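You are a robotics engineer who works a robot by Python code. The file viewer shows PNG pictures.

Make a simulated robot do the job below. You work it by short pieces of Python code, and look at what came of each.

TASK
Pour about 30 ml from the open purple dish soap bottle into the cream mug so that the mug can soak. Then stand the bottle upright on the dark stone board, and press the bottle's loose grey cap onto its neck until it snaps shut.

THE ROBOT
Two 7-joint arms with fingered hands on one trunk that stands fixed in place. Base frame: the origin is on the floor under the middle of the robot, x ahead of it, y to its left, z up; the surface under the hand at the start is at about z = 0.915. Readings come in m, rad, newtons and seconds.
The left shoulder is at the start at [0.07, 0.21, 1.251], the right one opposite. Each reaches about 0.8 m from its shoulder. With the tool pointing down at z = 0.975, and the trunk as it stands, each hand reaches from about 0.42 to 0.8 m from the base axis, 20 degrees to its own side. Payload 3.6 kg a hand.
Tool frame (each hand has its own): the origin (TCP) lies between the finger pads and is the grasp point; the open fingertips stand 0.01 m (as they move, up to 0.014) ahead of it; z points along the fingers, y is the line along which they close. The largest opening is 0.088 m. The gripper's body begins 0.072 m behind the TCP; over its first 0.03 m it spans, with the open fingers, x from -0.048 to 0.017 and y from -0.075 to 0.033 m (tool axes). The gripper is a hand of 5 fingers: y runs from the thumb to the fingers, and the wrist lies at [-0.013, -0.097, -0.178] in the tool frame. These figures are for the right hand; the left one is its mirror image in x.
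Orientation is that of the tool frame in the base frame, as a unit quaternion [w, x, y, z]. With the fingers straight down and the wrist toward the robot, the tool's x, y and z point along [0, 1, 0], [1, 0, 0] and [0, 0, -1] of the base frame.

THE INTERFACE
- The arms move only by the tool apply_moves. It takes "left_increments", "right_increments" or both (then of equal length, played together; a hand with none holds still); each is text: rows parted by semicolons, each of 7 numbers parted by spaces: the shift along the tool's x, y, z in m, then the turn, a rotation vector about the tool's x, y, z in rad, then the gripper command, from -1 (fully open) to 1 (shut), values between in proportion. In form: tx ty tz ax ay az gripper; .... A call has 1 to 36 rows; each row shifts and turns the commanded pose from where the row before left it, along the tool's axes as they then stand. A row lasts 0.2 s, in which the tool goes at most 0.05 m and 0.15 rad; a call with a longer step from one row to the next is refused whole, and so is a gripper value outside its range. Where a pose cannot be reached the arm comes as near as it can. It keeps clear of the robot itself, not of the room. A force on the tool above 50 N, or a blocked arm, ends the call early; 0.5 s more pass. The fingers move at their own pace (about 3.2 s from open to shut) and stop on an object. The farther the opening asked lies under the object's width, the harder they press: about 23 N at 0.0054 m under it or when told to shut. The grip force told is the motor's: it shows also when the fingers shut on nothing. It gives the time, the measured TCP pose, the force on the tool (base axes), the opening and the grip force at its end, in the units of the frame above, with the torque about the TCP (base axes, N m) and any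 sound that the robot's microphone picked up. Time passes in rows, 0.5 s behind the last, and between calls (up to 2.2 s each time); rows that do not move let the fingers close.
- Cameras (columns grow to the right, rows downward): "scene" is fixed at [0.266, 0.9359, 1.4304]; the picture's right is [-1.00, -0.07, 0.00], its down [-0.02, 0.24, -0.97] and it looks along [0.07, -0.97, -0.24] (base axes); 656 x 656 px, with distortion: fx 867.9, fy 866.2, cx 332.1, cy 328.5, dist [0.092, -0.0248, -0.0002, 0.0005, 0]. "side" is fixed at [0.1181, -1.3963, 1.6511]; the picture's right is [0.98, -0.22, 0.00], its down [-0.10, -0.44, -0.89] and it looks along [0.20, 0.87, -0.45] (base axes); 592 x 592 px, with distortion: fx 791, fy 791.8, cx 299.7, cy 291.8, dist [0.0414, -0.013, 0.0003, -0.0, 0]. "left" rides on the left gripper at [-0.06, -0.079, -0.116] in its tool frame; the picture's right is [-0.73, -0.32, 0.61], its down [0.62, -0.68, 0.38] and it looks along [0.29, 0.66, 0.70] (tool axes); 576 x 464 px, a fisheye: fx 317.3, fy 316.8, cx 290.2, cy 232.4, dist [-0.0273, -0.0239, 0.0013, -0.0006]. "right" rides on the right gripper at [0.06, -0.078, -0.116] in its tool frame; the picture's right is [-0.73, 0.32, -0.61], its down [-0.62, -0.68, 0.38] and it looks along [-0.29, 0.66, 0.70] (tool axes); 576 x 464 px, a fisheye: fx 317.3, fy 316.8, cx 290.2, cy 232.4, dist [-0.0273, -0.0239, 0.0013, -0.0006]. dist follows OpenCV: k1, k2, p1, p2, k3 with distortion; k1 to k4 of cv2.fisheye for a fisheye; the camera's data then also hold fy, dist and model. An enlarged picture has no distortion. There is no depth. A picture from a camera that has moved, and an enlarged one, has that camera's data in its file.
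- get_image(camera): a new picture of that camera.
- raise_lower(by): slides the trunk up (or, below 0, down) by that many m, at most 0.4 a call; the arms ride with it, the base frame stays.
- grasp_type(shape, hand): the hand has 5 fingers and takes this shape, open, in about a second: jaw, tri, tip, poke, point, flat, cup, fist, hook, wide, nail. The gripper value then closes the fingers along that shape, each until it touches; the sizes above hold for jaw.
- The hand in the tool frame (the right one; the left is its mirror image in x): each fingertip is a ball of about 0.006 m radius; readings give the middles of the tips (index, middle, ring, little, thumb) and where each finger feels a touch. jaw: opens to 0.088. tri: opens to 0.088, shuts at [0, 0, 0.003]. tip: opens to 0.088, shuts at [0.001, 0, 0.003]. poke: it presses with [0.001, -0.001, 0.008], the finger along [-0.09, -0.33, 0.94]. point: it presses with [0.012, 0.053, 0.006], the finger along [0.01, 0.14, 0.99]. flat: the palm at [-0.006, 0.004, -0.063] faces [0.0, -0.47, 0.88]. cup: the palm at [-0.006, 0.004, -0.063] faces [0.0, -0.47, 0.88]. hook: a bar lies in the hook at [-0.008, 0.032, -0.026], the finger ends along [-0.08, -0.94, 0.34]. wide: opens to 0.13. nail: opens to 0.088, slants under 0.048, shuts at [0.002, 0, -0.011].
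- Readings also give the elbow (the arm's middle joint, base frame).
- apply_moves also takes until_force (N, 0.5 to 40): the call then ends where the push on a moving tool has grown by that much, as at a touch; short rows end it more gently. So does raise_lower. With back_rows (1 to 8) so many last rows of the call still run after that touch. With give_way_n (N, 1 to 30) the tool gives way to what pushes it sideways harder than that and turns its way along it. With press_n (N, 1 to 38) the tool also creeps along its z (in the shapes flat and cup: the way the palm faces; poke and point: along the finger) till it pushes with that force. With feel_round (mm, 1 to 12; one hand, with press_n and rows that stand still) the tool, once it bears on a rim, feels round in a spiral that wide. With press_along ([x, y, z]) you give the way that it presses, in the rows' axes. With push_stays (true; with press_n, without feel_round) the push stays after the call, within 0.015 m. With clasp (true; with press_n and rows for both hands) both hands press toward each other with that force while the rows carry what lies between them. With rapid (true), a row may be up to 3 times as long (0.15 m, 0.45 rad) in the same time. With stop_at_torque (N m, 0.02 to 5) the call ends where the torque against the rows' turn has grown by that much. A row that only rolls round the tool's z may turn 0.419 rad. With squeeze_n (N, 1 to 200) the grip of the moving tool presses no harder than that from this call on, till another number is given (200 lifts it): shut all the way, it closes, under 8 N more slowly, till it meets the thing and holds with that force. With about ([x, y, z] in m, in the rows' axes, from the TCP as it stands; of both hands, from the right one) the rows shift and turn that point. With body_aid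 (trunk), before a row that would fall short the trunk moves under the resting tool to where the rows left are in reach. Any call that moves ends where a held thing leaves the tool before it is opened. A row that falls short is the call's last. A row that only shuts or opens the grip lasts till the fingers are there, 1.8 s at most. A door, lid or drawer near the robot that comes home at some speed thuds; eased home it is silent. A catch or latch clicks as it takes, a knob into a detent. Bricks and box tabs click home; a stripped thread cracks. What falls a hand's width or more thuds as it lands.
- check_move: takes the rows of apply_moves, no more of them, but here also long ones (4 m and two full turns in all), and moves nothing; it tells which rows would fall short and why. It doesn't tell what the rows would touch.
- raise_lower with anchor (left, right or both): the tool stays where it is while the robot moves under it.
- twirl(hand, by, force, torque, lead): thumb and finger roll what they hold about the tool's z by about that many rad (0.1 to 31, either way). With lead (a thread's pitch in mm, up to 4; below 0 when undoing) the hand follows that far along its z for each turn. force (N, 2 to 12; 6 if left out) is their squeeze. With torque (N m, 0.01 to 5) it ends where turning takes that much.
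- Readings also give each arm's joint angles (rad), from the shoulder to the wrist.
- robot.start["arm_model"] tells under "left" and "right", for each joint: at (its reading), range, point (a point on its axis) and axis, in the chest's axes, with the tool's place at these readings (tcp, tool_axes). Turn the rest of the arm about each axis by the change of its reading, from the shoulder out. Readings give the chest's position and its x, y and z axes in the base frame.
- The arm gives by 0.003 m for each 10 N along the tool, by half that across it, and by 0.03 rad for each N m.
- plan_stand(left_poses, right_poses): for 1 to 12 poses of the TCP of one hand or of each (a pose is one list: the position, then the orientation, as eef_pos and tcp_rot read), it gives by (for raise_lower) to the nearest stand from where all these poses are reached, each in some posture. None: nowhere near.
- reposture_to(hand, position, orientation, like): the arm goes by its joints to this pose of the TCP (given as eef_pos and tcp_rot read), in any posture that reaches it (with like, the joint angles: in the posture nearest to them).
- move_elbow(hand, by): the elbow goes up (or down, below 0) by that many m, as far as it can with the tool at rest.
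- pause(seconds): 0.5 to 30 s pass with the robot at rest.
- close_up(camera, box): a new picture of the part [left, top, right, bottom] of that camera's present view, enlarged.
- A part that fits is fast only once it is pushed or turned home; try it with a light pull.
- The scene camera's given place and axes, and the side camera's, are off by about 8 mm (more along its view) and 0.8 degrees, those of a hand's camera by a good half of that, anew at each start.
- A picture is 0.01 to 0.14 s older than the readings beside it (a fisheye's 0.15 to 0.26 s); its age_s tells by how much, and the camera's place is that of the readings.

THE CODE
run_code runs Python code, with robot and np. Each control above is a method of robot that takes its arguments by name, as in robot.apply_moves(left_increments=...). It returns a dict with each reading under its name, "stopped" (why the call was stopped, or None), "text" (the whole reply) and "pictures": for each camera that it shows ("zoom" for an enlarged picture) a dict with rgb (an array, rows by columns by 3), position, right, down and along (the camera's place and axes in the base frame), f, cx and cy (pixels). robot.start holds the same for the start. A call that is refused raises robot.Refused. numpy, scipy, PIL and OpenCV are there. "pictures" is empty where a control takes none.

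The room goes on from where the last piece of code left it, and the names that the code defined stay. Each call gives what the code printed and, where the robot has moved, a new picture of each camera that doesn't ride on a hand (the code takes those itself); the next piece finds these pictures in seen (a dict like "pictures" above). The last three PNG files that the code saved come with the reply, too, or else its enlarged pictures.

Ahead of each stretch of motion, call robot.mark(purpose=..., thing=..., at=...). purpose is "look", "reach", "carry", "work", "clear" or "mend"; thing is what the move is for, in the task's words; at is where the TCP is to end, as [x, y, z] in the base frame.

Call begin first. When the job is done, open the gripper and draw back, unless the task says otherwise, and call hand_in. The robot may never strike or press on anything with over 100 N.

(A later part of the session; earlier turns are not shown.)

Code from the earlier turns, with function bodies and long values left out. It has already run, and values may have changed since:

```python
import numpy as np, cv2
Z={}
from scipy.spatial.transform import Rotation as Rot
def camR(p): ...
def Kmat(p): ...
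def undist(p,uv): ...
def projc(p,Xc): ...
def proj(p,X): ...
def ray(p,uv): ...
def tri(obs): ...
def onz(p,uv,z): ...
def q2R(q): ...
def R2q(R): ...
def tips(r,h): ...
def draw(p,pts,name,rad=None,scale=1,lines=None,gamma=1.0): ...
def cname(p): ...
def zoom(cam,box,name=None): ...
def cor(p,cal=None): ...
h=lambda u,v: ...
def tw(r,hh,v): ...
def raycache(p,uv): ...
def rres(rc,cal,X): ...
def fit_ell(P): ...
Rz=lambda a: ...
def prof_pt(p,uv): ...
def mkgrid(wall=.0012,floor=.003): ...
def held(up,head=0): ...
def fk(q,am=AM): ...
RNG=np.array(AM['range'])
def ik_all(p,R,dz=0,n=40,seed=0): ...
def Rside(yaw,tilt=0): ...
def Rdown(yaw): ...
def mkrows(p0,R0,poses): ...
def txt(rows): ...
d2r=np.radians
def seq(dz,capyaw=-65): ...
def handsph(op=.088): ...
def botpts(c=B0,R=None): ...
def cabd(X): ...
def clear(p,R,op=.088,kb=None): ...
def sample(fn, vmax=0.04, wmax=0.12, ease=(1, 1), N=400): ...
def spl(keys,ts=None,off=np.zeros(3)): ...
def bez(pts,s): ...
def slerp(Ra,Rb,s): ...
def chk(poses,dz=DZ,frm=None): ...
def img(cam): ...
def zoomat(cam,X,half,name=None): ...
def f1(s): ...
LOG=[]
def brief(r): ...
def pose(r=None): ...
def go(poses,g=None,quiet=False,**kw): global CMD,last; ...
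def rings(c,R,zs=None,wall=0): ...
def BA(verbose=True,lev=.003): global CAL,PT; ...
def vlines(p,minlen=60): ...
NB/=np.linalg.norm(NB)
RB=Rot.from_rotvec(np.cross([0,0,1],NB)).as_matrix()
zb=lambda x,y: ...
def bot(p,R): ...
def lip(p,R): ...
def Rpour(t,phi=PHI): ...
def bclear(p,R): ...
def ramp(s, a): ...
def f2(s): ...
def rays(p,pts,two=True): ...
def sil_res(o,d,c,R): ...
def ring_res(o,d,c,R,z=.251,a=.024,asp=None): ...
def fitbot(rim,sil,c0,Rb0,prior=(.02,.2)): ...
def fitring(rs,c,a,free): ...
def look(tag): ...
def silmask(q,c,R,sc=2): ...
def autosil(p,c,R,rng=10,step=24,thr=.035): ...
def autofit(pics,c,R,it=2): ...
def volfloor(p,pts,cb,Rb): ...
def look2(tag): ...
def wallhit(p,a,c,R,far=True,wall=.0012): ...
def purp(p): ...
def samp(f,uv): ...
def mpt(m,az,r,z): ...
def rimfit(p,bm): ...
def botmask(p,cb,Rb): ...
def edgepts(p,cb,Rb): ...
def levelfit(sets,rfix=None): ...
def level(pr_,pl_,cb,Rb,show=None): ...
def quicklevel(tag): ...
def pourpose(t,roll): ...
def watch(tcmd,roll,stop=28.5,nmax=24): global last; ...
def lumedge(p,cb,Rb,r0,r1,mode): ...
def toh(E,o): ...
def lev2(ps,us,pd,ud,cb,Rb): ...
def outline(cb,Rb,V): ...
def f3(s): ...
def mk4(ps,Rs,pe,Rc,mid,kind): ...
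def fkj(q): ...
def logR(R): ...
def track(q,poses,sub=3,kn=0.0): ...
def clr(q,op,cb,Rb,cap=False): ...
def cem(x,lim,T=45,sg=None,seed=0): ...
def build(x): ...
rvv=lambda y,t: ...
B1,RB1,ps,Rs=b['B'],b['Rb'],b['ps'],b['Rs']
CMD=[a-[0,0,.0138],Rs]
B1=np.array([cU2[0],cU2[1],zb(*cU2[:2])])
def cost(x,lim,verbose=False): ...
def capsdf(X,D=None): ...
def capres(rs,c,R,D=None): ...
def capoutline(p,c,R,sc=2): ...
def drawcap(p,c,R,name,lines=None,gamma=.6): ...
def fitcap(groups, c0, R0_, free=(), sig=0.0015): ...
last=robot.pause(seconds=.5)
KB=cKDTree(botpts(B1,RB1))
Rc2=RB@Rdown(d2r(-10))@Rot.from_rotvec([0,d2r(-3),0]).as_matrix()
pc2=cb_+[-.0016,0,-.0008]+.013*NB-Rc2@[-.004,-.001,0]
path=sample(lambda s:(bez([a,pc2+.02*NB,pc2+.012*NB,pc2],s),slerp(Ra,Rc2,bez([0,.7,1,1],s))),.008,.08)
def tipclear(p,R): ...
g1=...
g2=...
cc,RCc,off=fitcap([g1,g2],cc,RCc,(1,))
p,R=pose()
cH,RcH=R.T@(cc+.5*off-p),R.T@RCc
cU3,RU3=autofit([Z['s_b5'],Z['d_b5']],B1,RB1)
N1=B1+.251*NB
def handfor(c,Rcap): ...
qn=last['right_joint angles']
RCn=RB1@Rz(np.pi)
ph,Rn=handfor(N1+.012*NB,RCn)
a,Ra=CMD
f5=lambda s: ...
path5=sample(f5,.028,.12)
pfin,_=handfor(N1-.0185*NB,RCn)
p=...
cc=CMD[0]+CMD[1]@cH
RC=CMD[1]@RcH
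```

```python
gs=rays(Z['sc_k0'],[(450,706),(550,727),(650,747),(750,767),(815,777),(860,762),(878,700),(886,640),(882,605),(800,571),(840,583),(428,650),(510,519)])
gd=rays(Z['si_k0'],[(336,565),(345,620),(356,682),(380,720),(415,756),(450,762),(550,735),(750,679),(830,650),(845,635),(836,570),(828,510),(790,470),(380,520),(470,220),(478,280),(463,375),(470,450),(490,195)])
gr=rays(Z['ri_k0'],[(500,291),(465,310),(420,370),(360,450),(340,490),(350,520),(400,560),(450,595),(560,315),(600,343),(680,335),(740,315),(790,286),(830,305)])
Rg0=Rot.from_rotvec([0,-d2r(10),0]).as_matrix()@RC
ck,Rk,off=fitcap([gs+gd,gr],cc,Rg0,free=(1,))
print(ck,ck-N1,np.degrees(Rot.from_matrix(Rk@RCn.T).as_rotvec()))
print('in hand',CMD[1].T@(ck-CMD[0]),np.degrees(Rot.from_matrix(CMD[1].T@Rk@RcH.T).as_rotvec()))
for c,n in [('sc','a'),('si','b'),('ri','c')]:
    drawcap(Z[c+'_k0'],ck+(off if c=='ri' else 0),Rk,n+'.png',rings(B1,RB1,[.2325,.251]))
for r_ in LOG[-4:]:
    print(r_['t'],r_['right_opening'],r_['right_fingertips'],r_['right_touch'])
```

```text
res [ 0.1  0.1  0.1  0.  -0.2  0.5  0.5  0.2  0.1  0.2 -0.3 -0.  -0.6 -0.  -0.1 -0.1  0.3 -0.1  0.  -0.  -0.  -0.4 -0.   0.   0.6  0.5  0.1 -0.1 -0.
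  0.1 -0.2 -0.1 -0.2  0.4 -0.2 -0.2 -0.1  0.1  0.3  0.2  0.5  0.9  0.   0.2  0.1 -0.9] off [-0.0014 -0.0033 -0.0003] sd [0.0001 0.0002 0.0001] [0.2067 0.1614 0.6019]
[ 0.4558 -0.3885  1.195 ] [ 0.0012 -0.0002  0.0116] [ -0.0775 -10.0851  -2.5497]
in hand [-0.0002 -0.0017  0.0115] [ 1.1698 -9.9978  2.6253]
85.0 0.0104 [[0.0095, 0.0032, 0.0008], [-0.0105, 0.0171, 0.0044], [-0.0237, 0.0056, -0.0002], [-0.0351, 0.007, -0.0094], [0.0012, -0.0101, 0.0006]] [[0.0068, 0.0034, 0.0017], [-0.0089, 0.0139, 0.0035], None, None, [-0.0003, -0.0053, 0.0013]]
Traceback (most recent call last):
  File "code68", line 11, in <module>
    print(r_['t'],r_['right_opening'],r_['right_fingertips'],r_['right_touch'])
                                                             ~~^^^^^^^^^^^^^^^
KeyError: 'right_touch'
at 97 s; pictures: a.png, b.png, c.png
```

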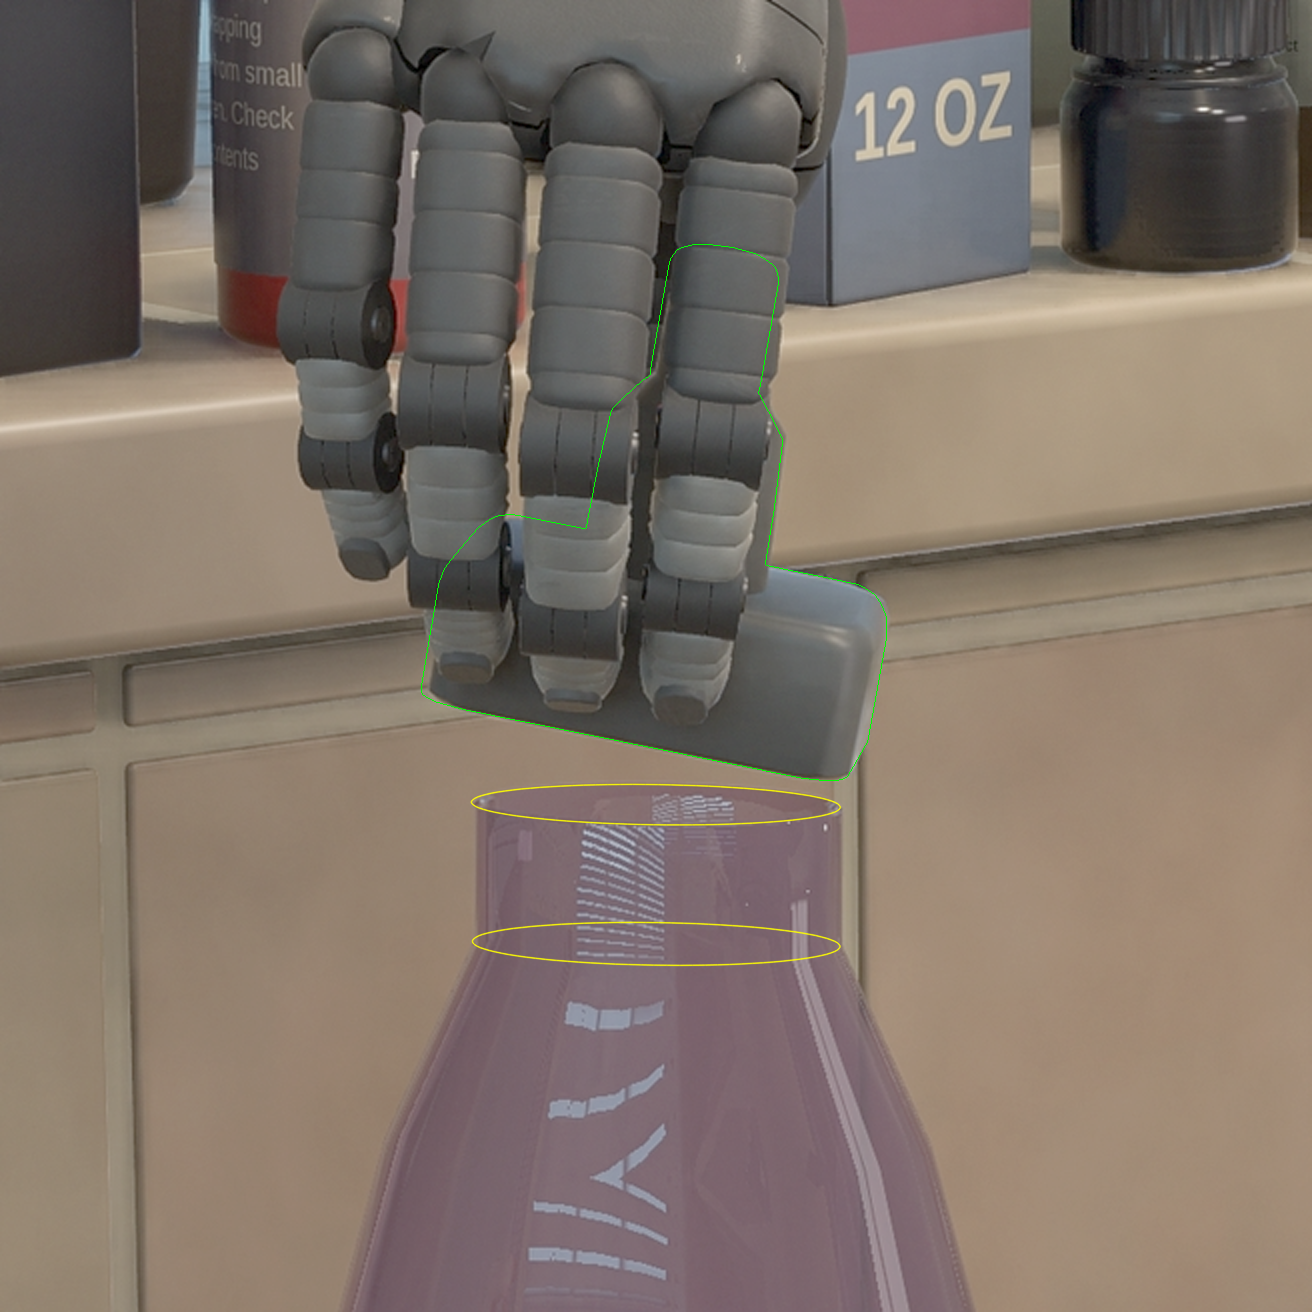

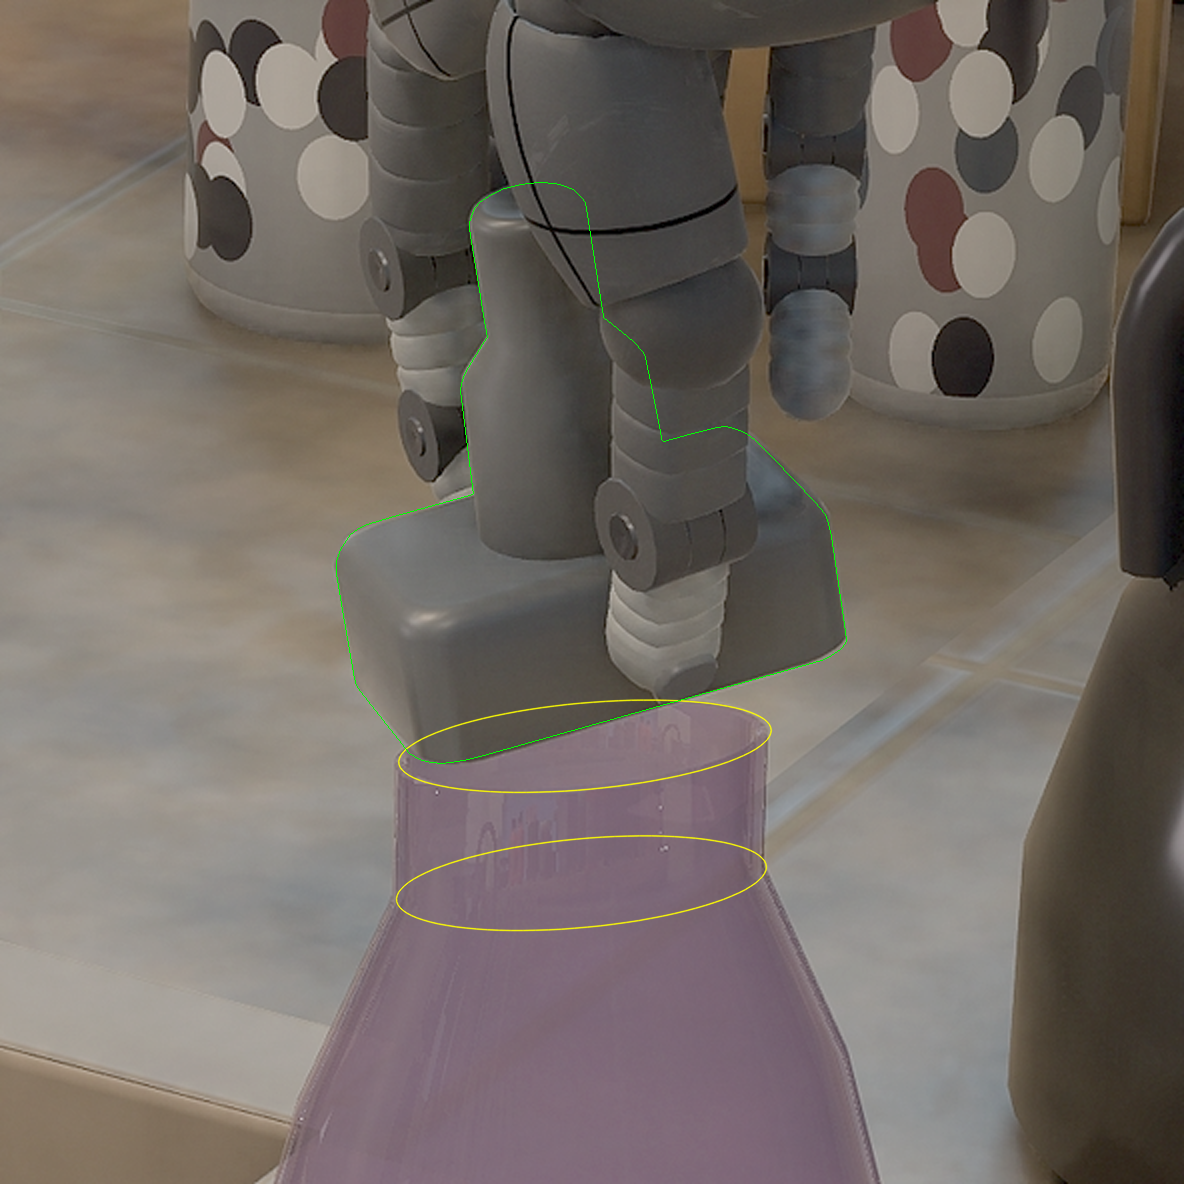

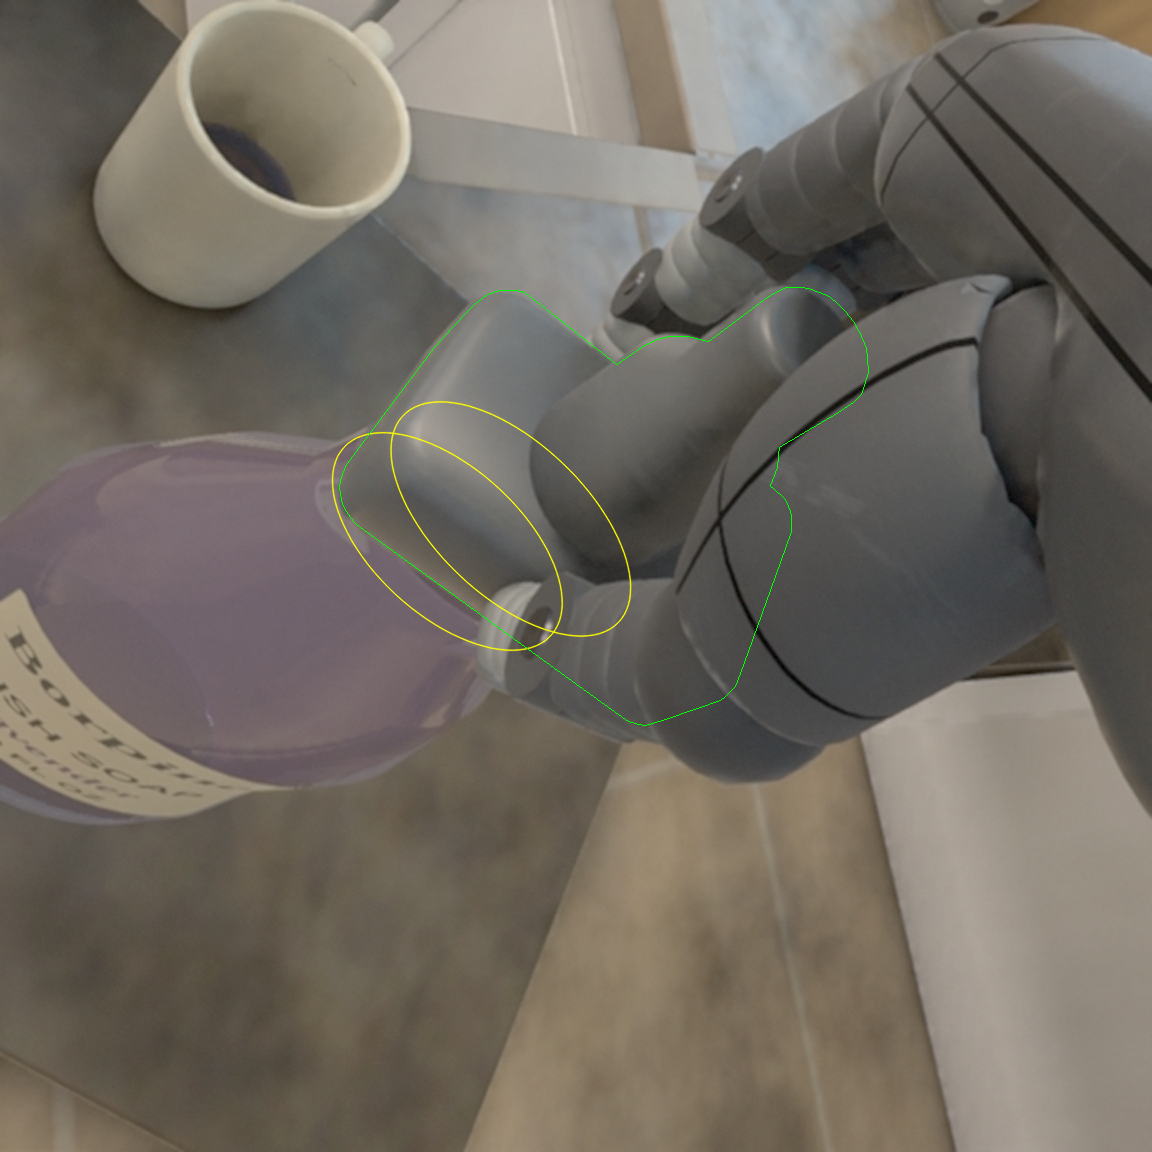

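```python
p=zoomat('scene',N1+[0,0,.02],55,'sc_k1');drawcap(p,ck,Rk,'a.png',rings(B1,RB1,[.2325,.251]))
cH0,RcH0=cH.copy(),RcH.copy()
cH=CMD[1].T@(ck-CMD[0]);RcH=CMD[1].T@Rk
N2=N1+[-.0004,.0003,0]
ph2,Rn2=handfor(N2+.004*NB,RCn);ph3,_=handfor(N2-.02*NB,RCn)
print(ph2,ph3,np.degrees(Rot.from_matrix(Rn2@CMD[1].T).as_rotvec()))
a,Ra=CMD
pth=[(a+(ph2-a)*s,slerp(Ra,Rn2,s)) for s in (.33,.67,1)]+[(ph3,Rn2)]
rr=robot.check_move(right_increments=txt(mkrows(a,Ra,[(k[0],k[1],1) for k in pth])));print(rr['text'])
q=np.array(last['right_joint angles'])
print([j['range'] for j in robot.start['arm_model']['right']['joints']] if 'joints' in robot.start['arm_model']['right'] else robot.start['arm_model']['right'])
```

```text
[ 0.4549 -0.3862  1.199 ] [ 0.4552 -0.3866  1.175 ] [ 0.0775 10.0851  2.5497]
every row is in reach
right fingertips at the last pose, as now bent (base frame): [[0.448, -0.369, 1.174], [0.462, -0.367, 1.172], [0.476, -0.366, 1.174], [0.49, -0.368, 1.182], [0.458, -0.409, 1.174]]
{'at': [0.47368, 2.37766, -0.08063, 1.74899, 2.35201, -1.21457, 0.06964], 'range': [[-1.15192, 2.96706], [-0.40143, 2.56563], [-2.56563, 2.56563], [0.03491, 2.51327], [-2.86234, 2.86234], [-1.41372, 1.41372], [-3.00197, 3.00197]], 'point': [[0.0682, -0.1406, 0.0004], [0.0682, -0.2086, 0.0005], [0.0378, -0.2721, 0.0597], [-0.0065, -0.4222, 0.2096], [0.0778, -0.4361, 0.2568], [0.2671, -0.4231, 0.3135], [0.3003, -0.4232, 0.2696]], 'axis': [[0.0, -1.0, 0.0014], [-0.8893, -0.0006, -0.4574], [-0.3303, -0.6909, 0.6431], [-0.2438, 0.7207, 0.649], [0.9559, 0.0658, 0.2861], [0.0556, -0.9975, 0.0436], [0.6035, -0.0012, -0.7973]], 'slides': [False, False, False, False, False, False, False], 'tcp': [0.3643, -0.4108, 0.1358], 'tool_axes': [[-0.0001, 1.0, -0.0015], [1.0, 0.0001, 0.0021], [0.0021, -0.0015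, -1.0]]}
at 97 s; pictures: scene, side, a.png
```

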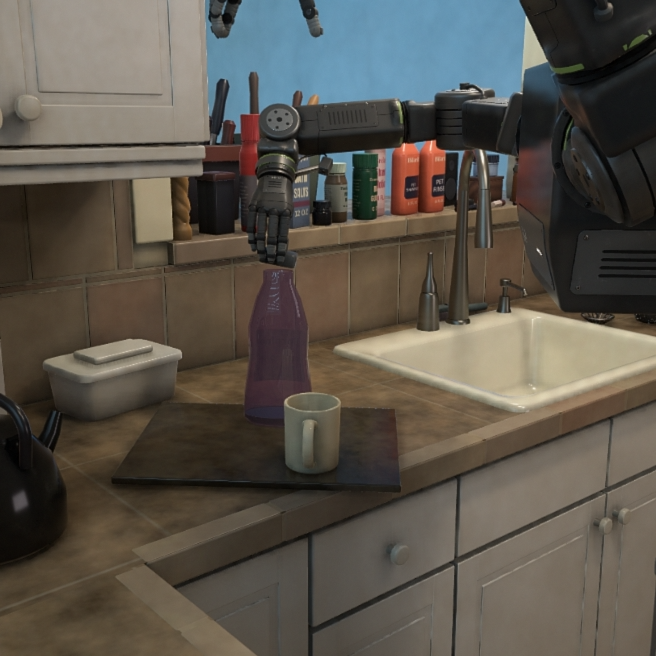

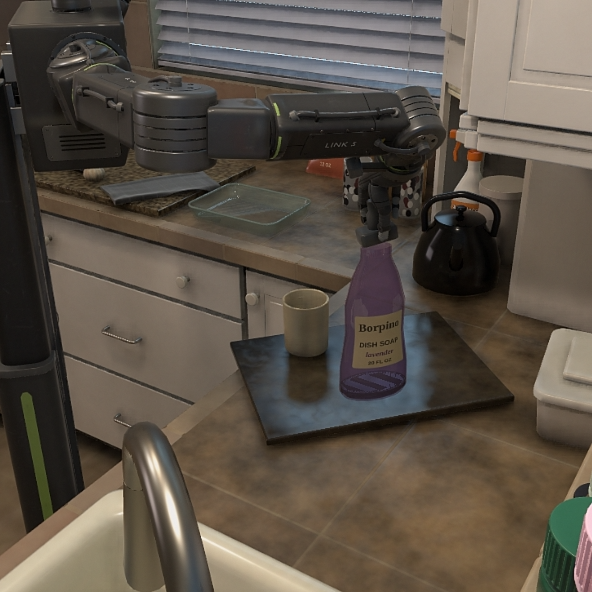

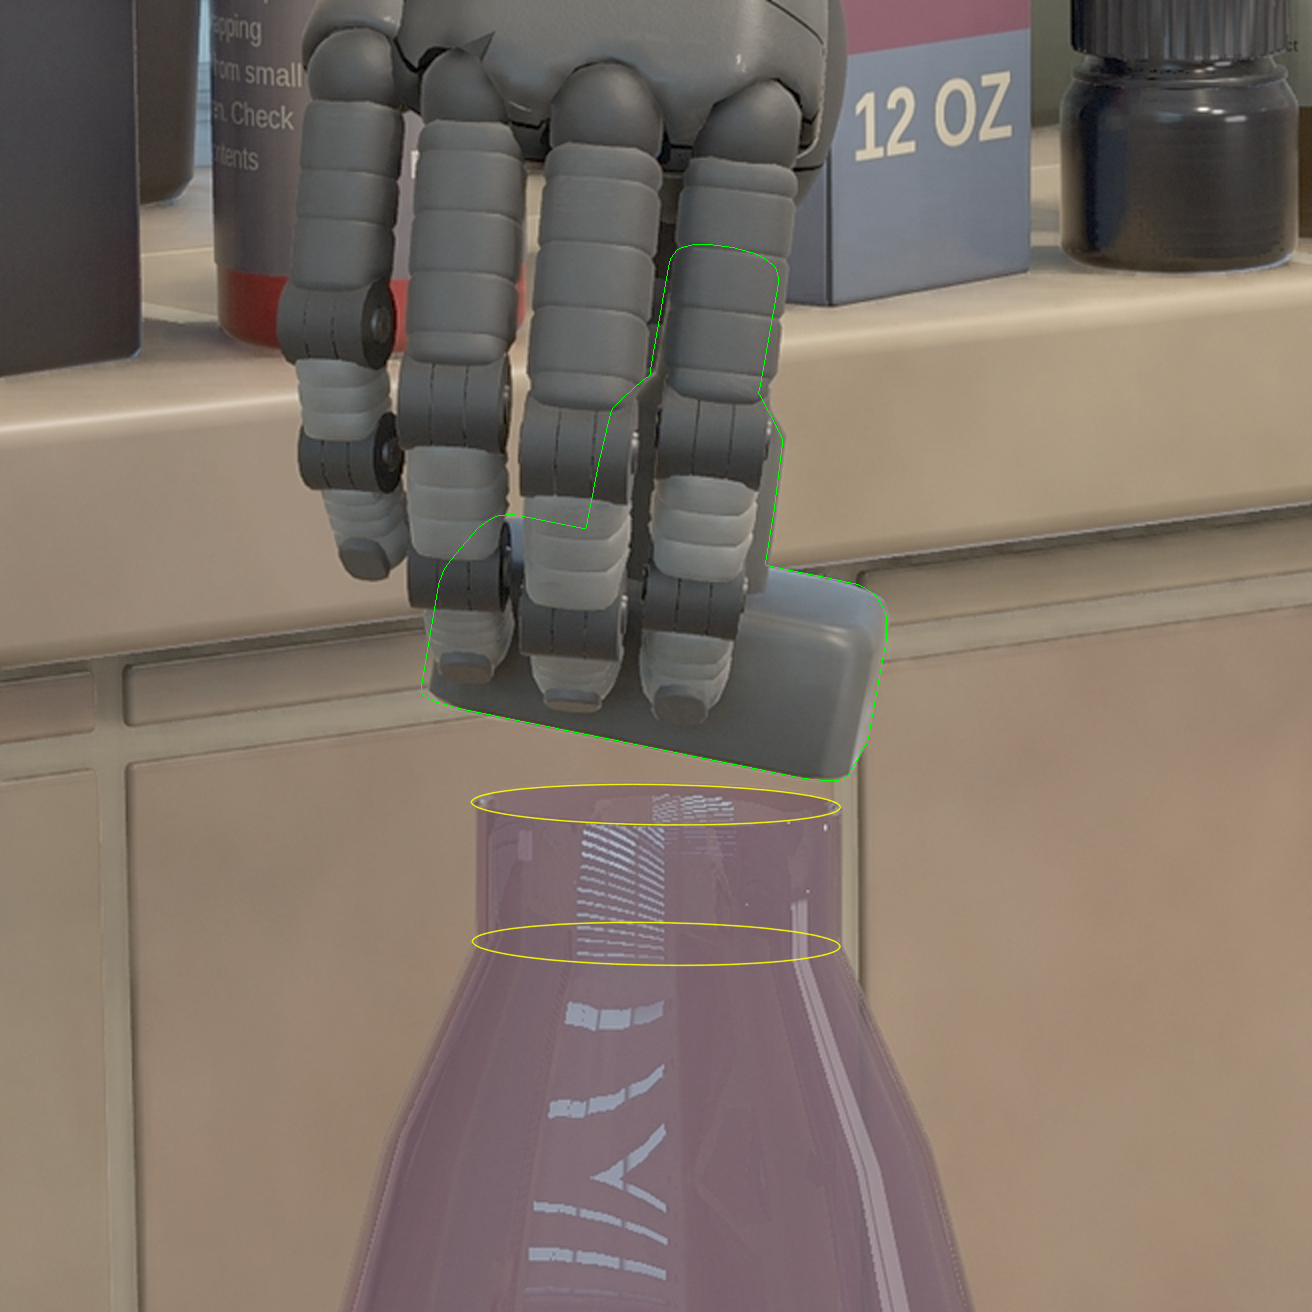

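```python
print(fkj(q)[0]-CMD[0])
Q,E=track(q,pth,3,.1)
for qq,e in zip(Q,E): print(np.round(qq,2),round(e,4),np.round(clr(qq,.02,B1,RB1),3),np.round(fkj(qq)[2][3],3),np.round(fkj(qq)[2][5],3))
for r_ in LOG[-4:]:
    print(r_['t'],r_['right_opening'],r_['right_fingertips'],r_.get('right_touch'))
```

```text
[-0.0032  0.0001  0.0049]
[ 1.95  1.25 -2.12  1.44  2.36 -1.41 -1.64] 0.0 [0.012   inf 0.055 0.279] [ 0.187 -0.494  1.427] [ 0.476 -0.48   1.383]
[ 2.09  1.15 -2.37  1.38  2.5  -1.4  -1.71] 0.0 [0.009   inf 0.048 0.268] [ 0.204 -0.483  1.449] [ 0.488 -0.48   1.379]
[ 2.15  1.05 -2.55  1.32  2.63 -1.41 -1.79] 0.0001 [0.007   inf 0.041 0.254] [ 0.223 -0.469  1.467] [ 0.5   -0.479  1.374]
[ 2.04  1.07 -2.46  1.31  2.59 -1.39 -1.79] 0.0 [-0.005    inf  0.044  0.256] [ 0.225 -0.471  1.45 ] [ 0.5   -0.479  1.35 ]
85.0 0.0104 [[0.0095, 0.0032, 0.0008], [-0.0105, 0.0171, 0.0044], [-0.0237, 0.0056, -0.0002], [-0.0351, 0.007, -0.0094], [0.0012, -0.0101, 0.0006]] [[0.0068, 0.0034, 0.0017], [-0.0089, 0.0139, 0.0035], None, None, [-0.0003, -0.0053, 0.0013]]
88.4 0.0557 [[0.0056, 0.0339, 0.0041], [-0.0089, 0.0344, 0.003], [-0.0224, 0.0344, 0.0002], [-0.0358, 0.0332, -0.0112], [0.0004, -0.0337, 0.0024]] None
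92.2 0.0238 [[0.005, 0.0189, 0.0044], [-0.0083, 0.019, 0.0027], [-0.0237, 0.0188, 0.0004], [-0.0358, 0.0135, -0.0102], [0.0013, -0.0205, 0.0018]] [[0.0047, 0.0169, 0.0032], [-0.0087, 0.0152, 0.0034], [-0.0229, 0.0155, 0.0], None, [0.0007, -0.0176, 0.0022]]
96.9 0.0228 [[0.0053, 0.0183, 0.0033], [-0.0083, 0.019, 0.0027], [-0.023, 0.0175, 0.0005], [-0.0358, 0.0135, -0.0102], [0.0001, -0.0224, 0.0021]] [[0.0052, 0.0164, 0.0042], [-0.0085, 0.0155, 0.0025], [-0.0223, 0.0141, 0.0], None, [-0.0003, -0.018, 0.0021]]
at 97 s; pictures: none, as the robot has not moved
```

```python
ph2,Rn2=handfor(N2+.0035*NB,RCn)
robot.mark(purpose='carry',thing='grey cap',at=[float(x) for x in handfor(N2-.012*NB,RCn)[0]])
a,Ra=CMD
pth=[(a+(ph2-a)*s,slerp(Ra,Rn2,s)) for s in (.12,.35,.62,.86,1)]
r=go(pth,1)
def look(tag,c=None,R=None,dz=.02):
    if c is None: c=CMD[0]+CMD[1]@cH;R=CMD[1]@RcH
    for cm,n in [('scene','a'),('side','b'),('right','c')]:
        p=zoomat(cm,N1+[0,0,dz],{'scene':55,'side':50,'right':130}[cm],cm[:2]+'_'+tag)
        drawcap(p,c,R,n+'.png',rings(B1,RB1,[.2325,.251]))
    return c,R
cc,RC=look('k2')
```

```text
t: 98.4
right_eef_pos: [0.4542, -0.387, 1.1993]
right_tcp_rot: [-0.053, -0.065, 0.996, -0.003]
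right_force: [0.4, -0.2, -0.2]
right_wrist_torque: [-0.01, 0.01, -0.01]
right_opening: 0.0229
right_gripper_force: 23.0
right_shape: jaw
right_fingertips: [[0.0053, 0.0183, 0.0033], [-0.0083, 0.019, 0.0027], [-0.023, 0.0175, 0.0005], [-0.0358, 0.0135, -0.0102], [0.0014, -0.0223, 0.0011]]
right_touch: [[0.0055, 0.0163, 0.0024], [-0.0086, 0.0148, 0.0034], [-0.0228, 0.0135, -0.0002], -, [0.0009, -0.0185, 0.0017]]
right_joint angles: [2.175, 1.07, -2.557, 1.356, 2.606, -1.408, -1.765]
right_elbow: [0.2155, -0.4692, 1.4682]
right joints allow a turn about the tool's z of: [2.618, 0.0]
chest position: [0.0035, -0.0029, 1.3942]
stopped None err mm [-0.8 -0.8  0.8] deg [-0.31 -0.25 -0.37]
at 98 s; pictures: scene, side, a.png, b.png, c.png
```

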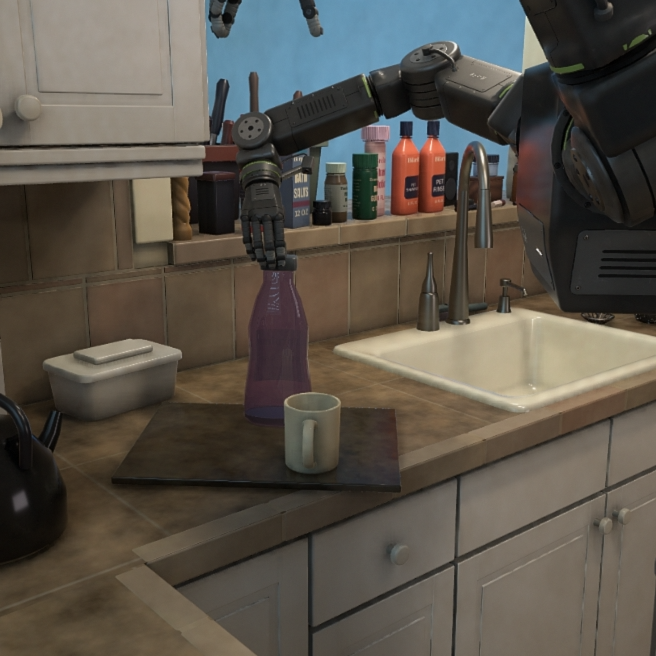

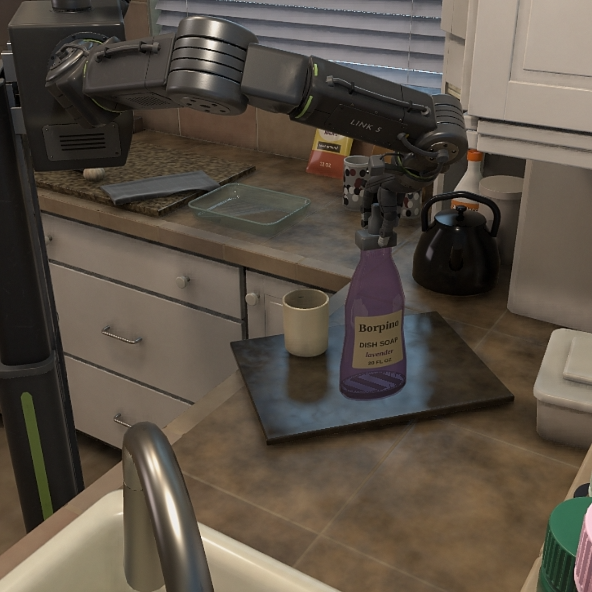

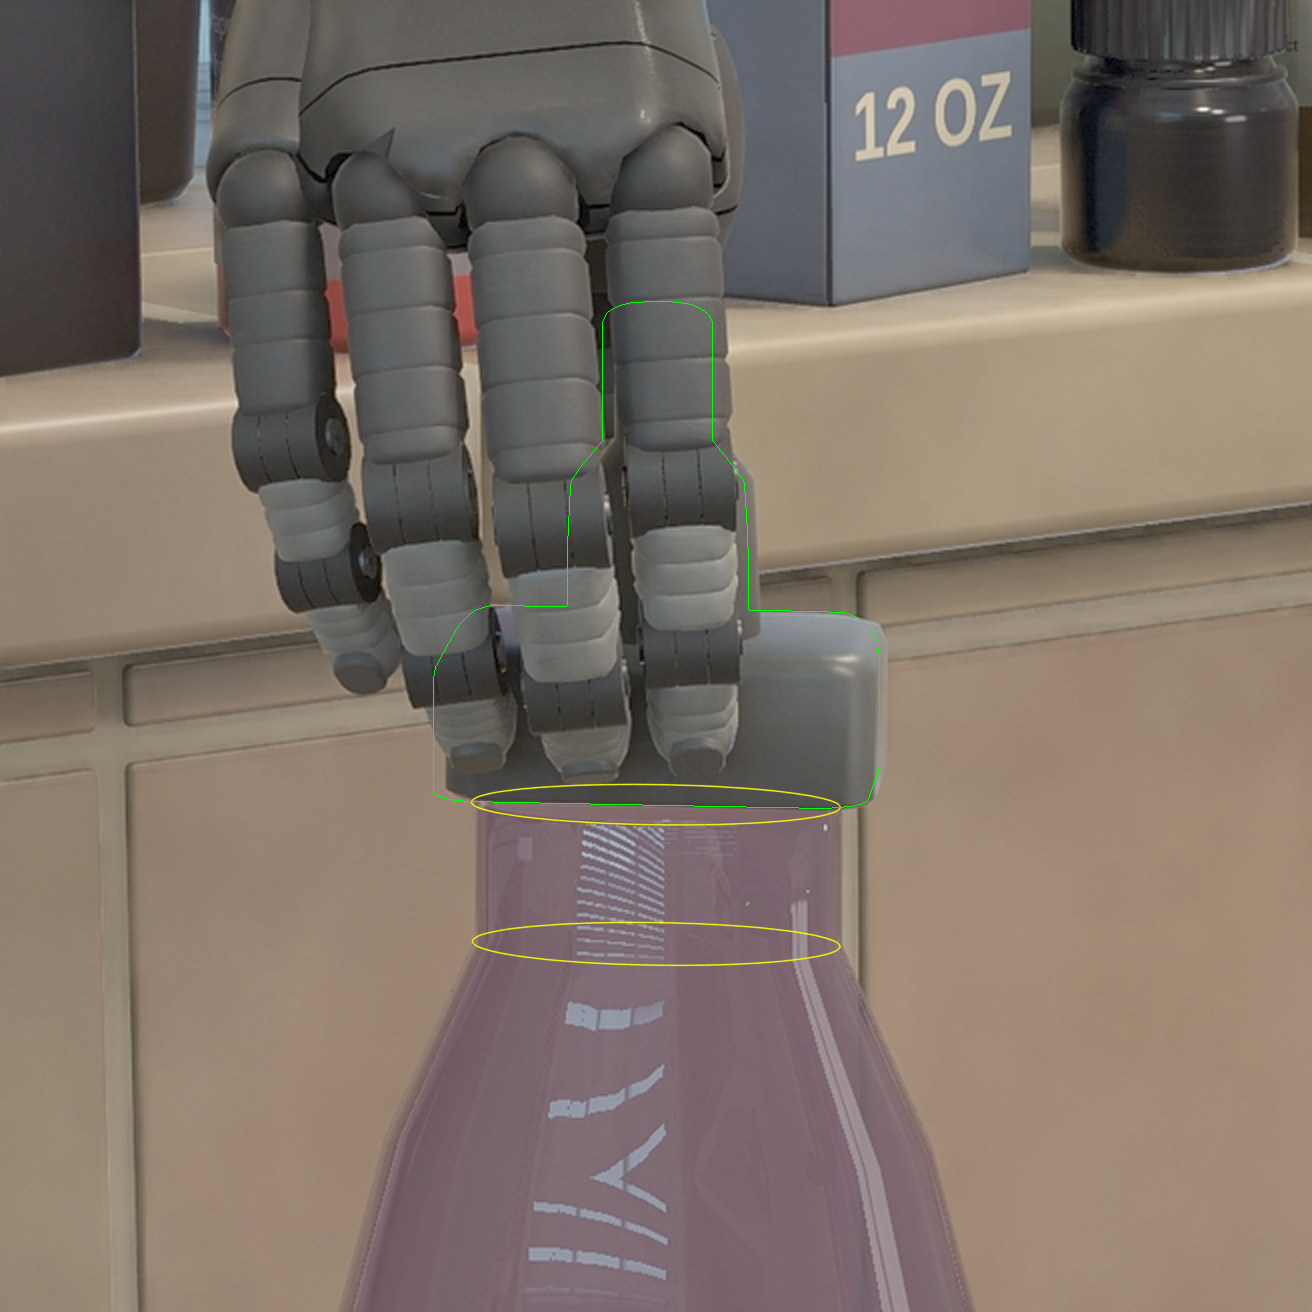

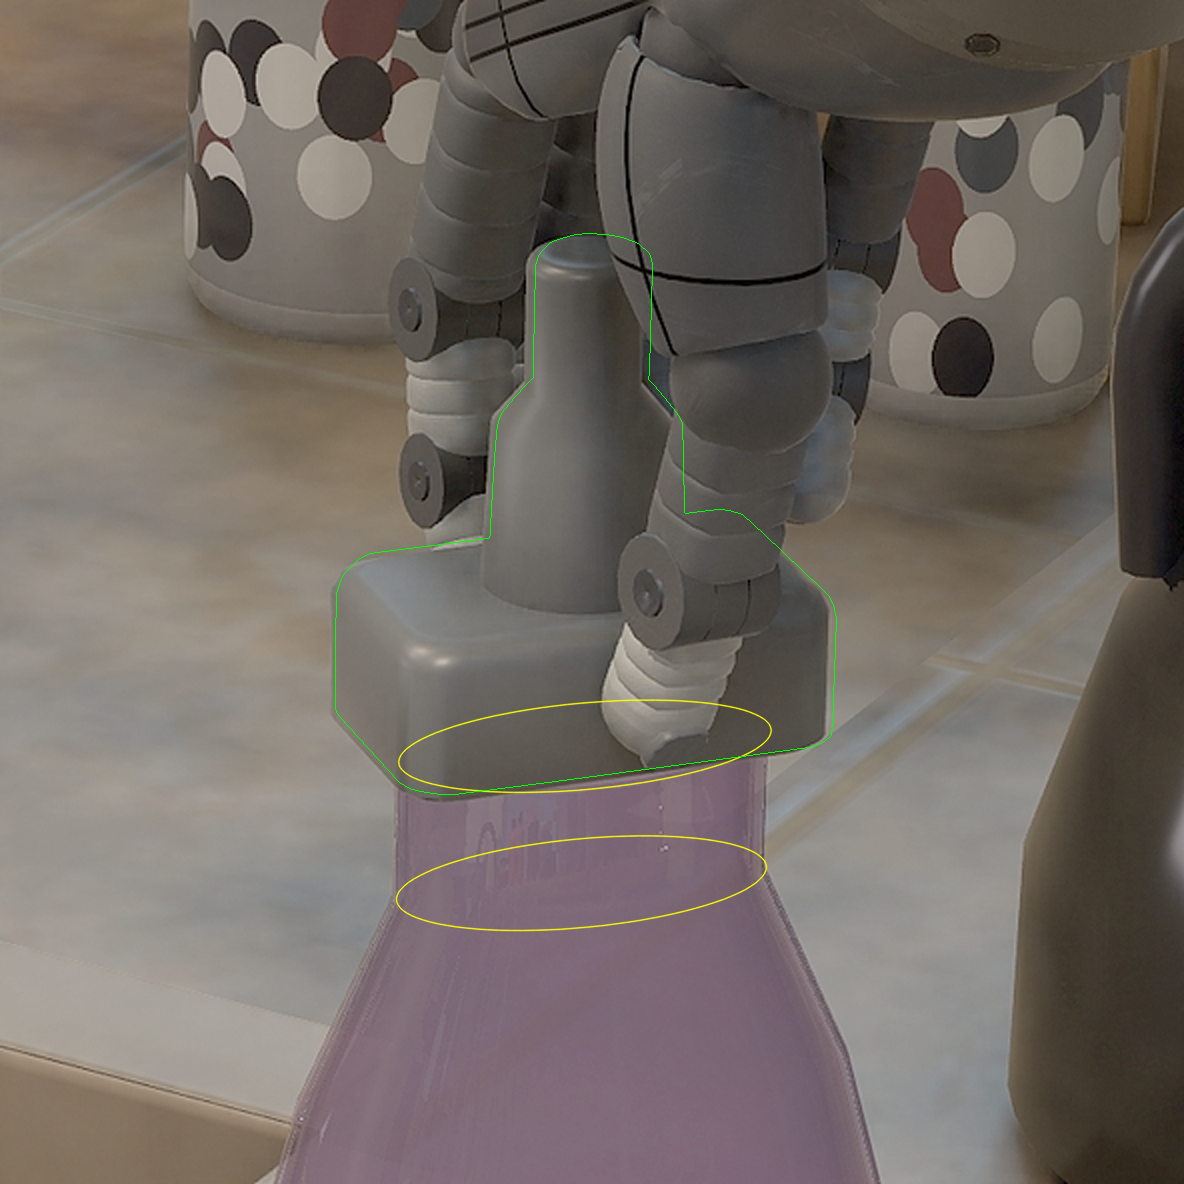

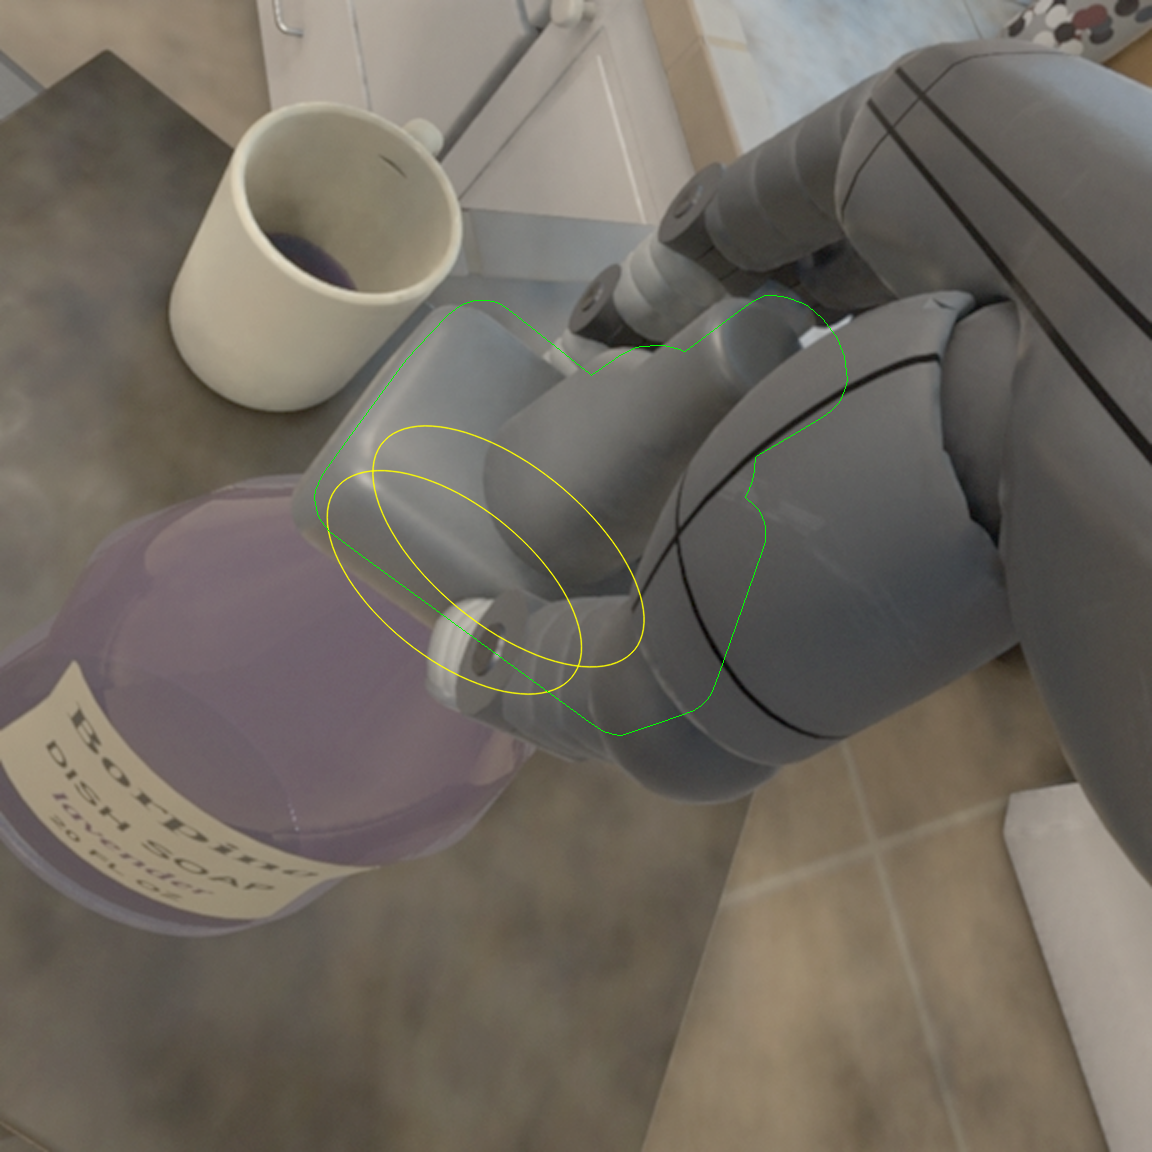

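```python
gs=rays(Z['sc_k2'],[(446,775),(447,790),(470,801),(550,802),(650,804),(750,806),(850,807),(873,797),(886,750),(887,700),(886,645),(875,623),(800,613),(840,615),(510,606),(757,560),(753,490)])
gd=rays(Z['si_k2'],[(332,600),(332,650),(332,710),(360,749),(390,782),(440,800),(550,786),(720,761),(800,749),(826,738),(829,680),(831,615),(800,570),(380,550),(345,568),(526,280),(525,340),(491,425),(486,500),(560,239),(700,512)][:-1])
ck2,Rk2,off=fitcap([gs+gd],cc,RC)
print(ck2,1000*(ck2-N1),np.degrees(Rot.from_matrix(Rk2@RCn.T).as_rotvec()))
# neck edges, subpixel
def edge(p,u,v0,v1,w=10):
    im=p['rgb'].astype(float)[v0//2:v1//2].mean(0);x=np.arange(u//2-w//2,u//2+w//2+1)
    g=np.linalg.norm(im[x+1]-im[x],axis=1);i=np.argmax(g);sl=slice(max(0,i-1),i+2)
    return (((x[sl]+.5)*g[sl]).sum()/g[sl].sum()+.5)*2-.5
for k,(ul,ur,v0,v1) in {'sc_k2':(476,840,850,900),'si_k2':(395,765,805,850)}.items():
    p=Z[k];el,er=edge(p,ul,v0,v1),edge(p,ur,v0,v1)
    pts=np.concatenate(rings(B1,RB1,np.linspace(.2325,.251,20)));uv=(proj(cor(p),pts)+.5)*2-.5;m=abs(uv[:,1]-(v0+v1)/2)<8
    print(k,el,er,uv[m,0].min(),uv[m,0].max(),'px/mm',2*p['f']/np.linalg.norm(N1-p['position'])/1000)
drawcap(Z['sc_k2'],ck2,Rk2,'a.png');drawcap(Z['si_k2'],ck2,Rk2,'b.png')
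```

```text
res [-0.8 -0.4  0.4  0.2  0.  -0.1 -0.1 -0.  -0.   0.   0.1  0.4 -0.1 -0.2 -0.3  0.2 -0.1 -0.1 -0.1 -0.2  0.1 -0.   0.1  0.2 -0.  -0.1  0.   0.1  0.2
  0.4  0.6  0.1  0.1  0.1 -0.1  0.   0.1] off [0. 0. 0.] sd [0.0001 0.0002 0.0001] [0.2338 0.1683 0.6525]
[ 0.4534 -0.3886  1.1869] [-1.2022 -0.3014  3.4306] [ 0.1255 -0.5129 -0.8761]
sc_k2 475.4534446917806 841.4405930497504 471.40716569227743 839.5298893508609 px/mm 7.611249537286306
si_k2 397.36223986389234 765.0855054120348 397.10367468012083 767.3676003736498 px/mm 8.073400309213188
at 98 s; pictures: a.png, b.png
```

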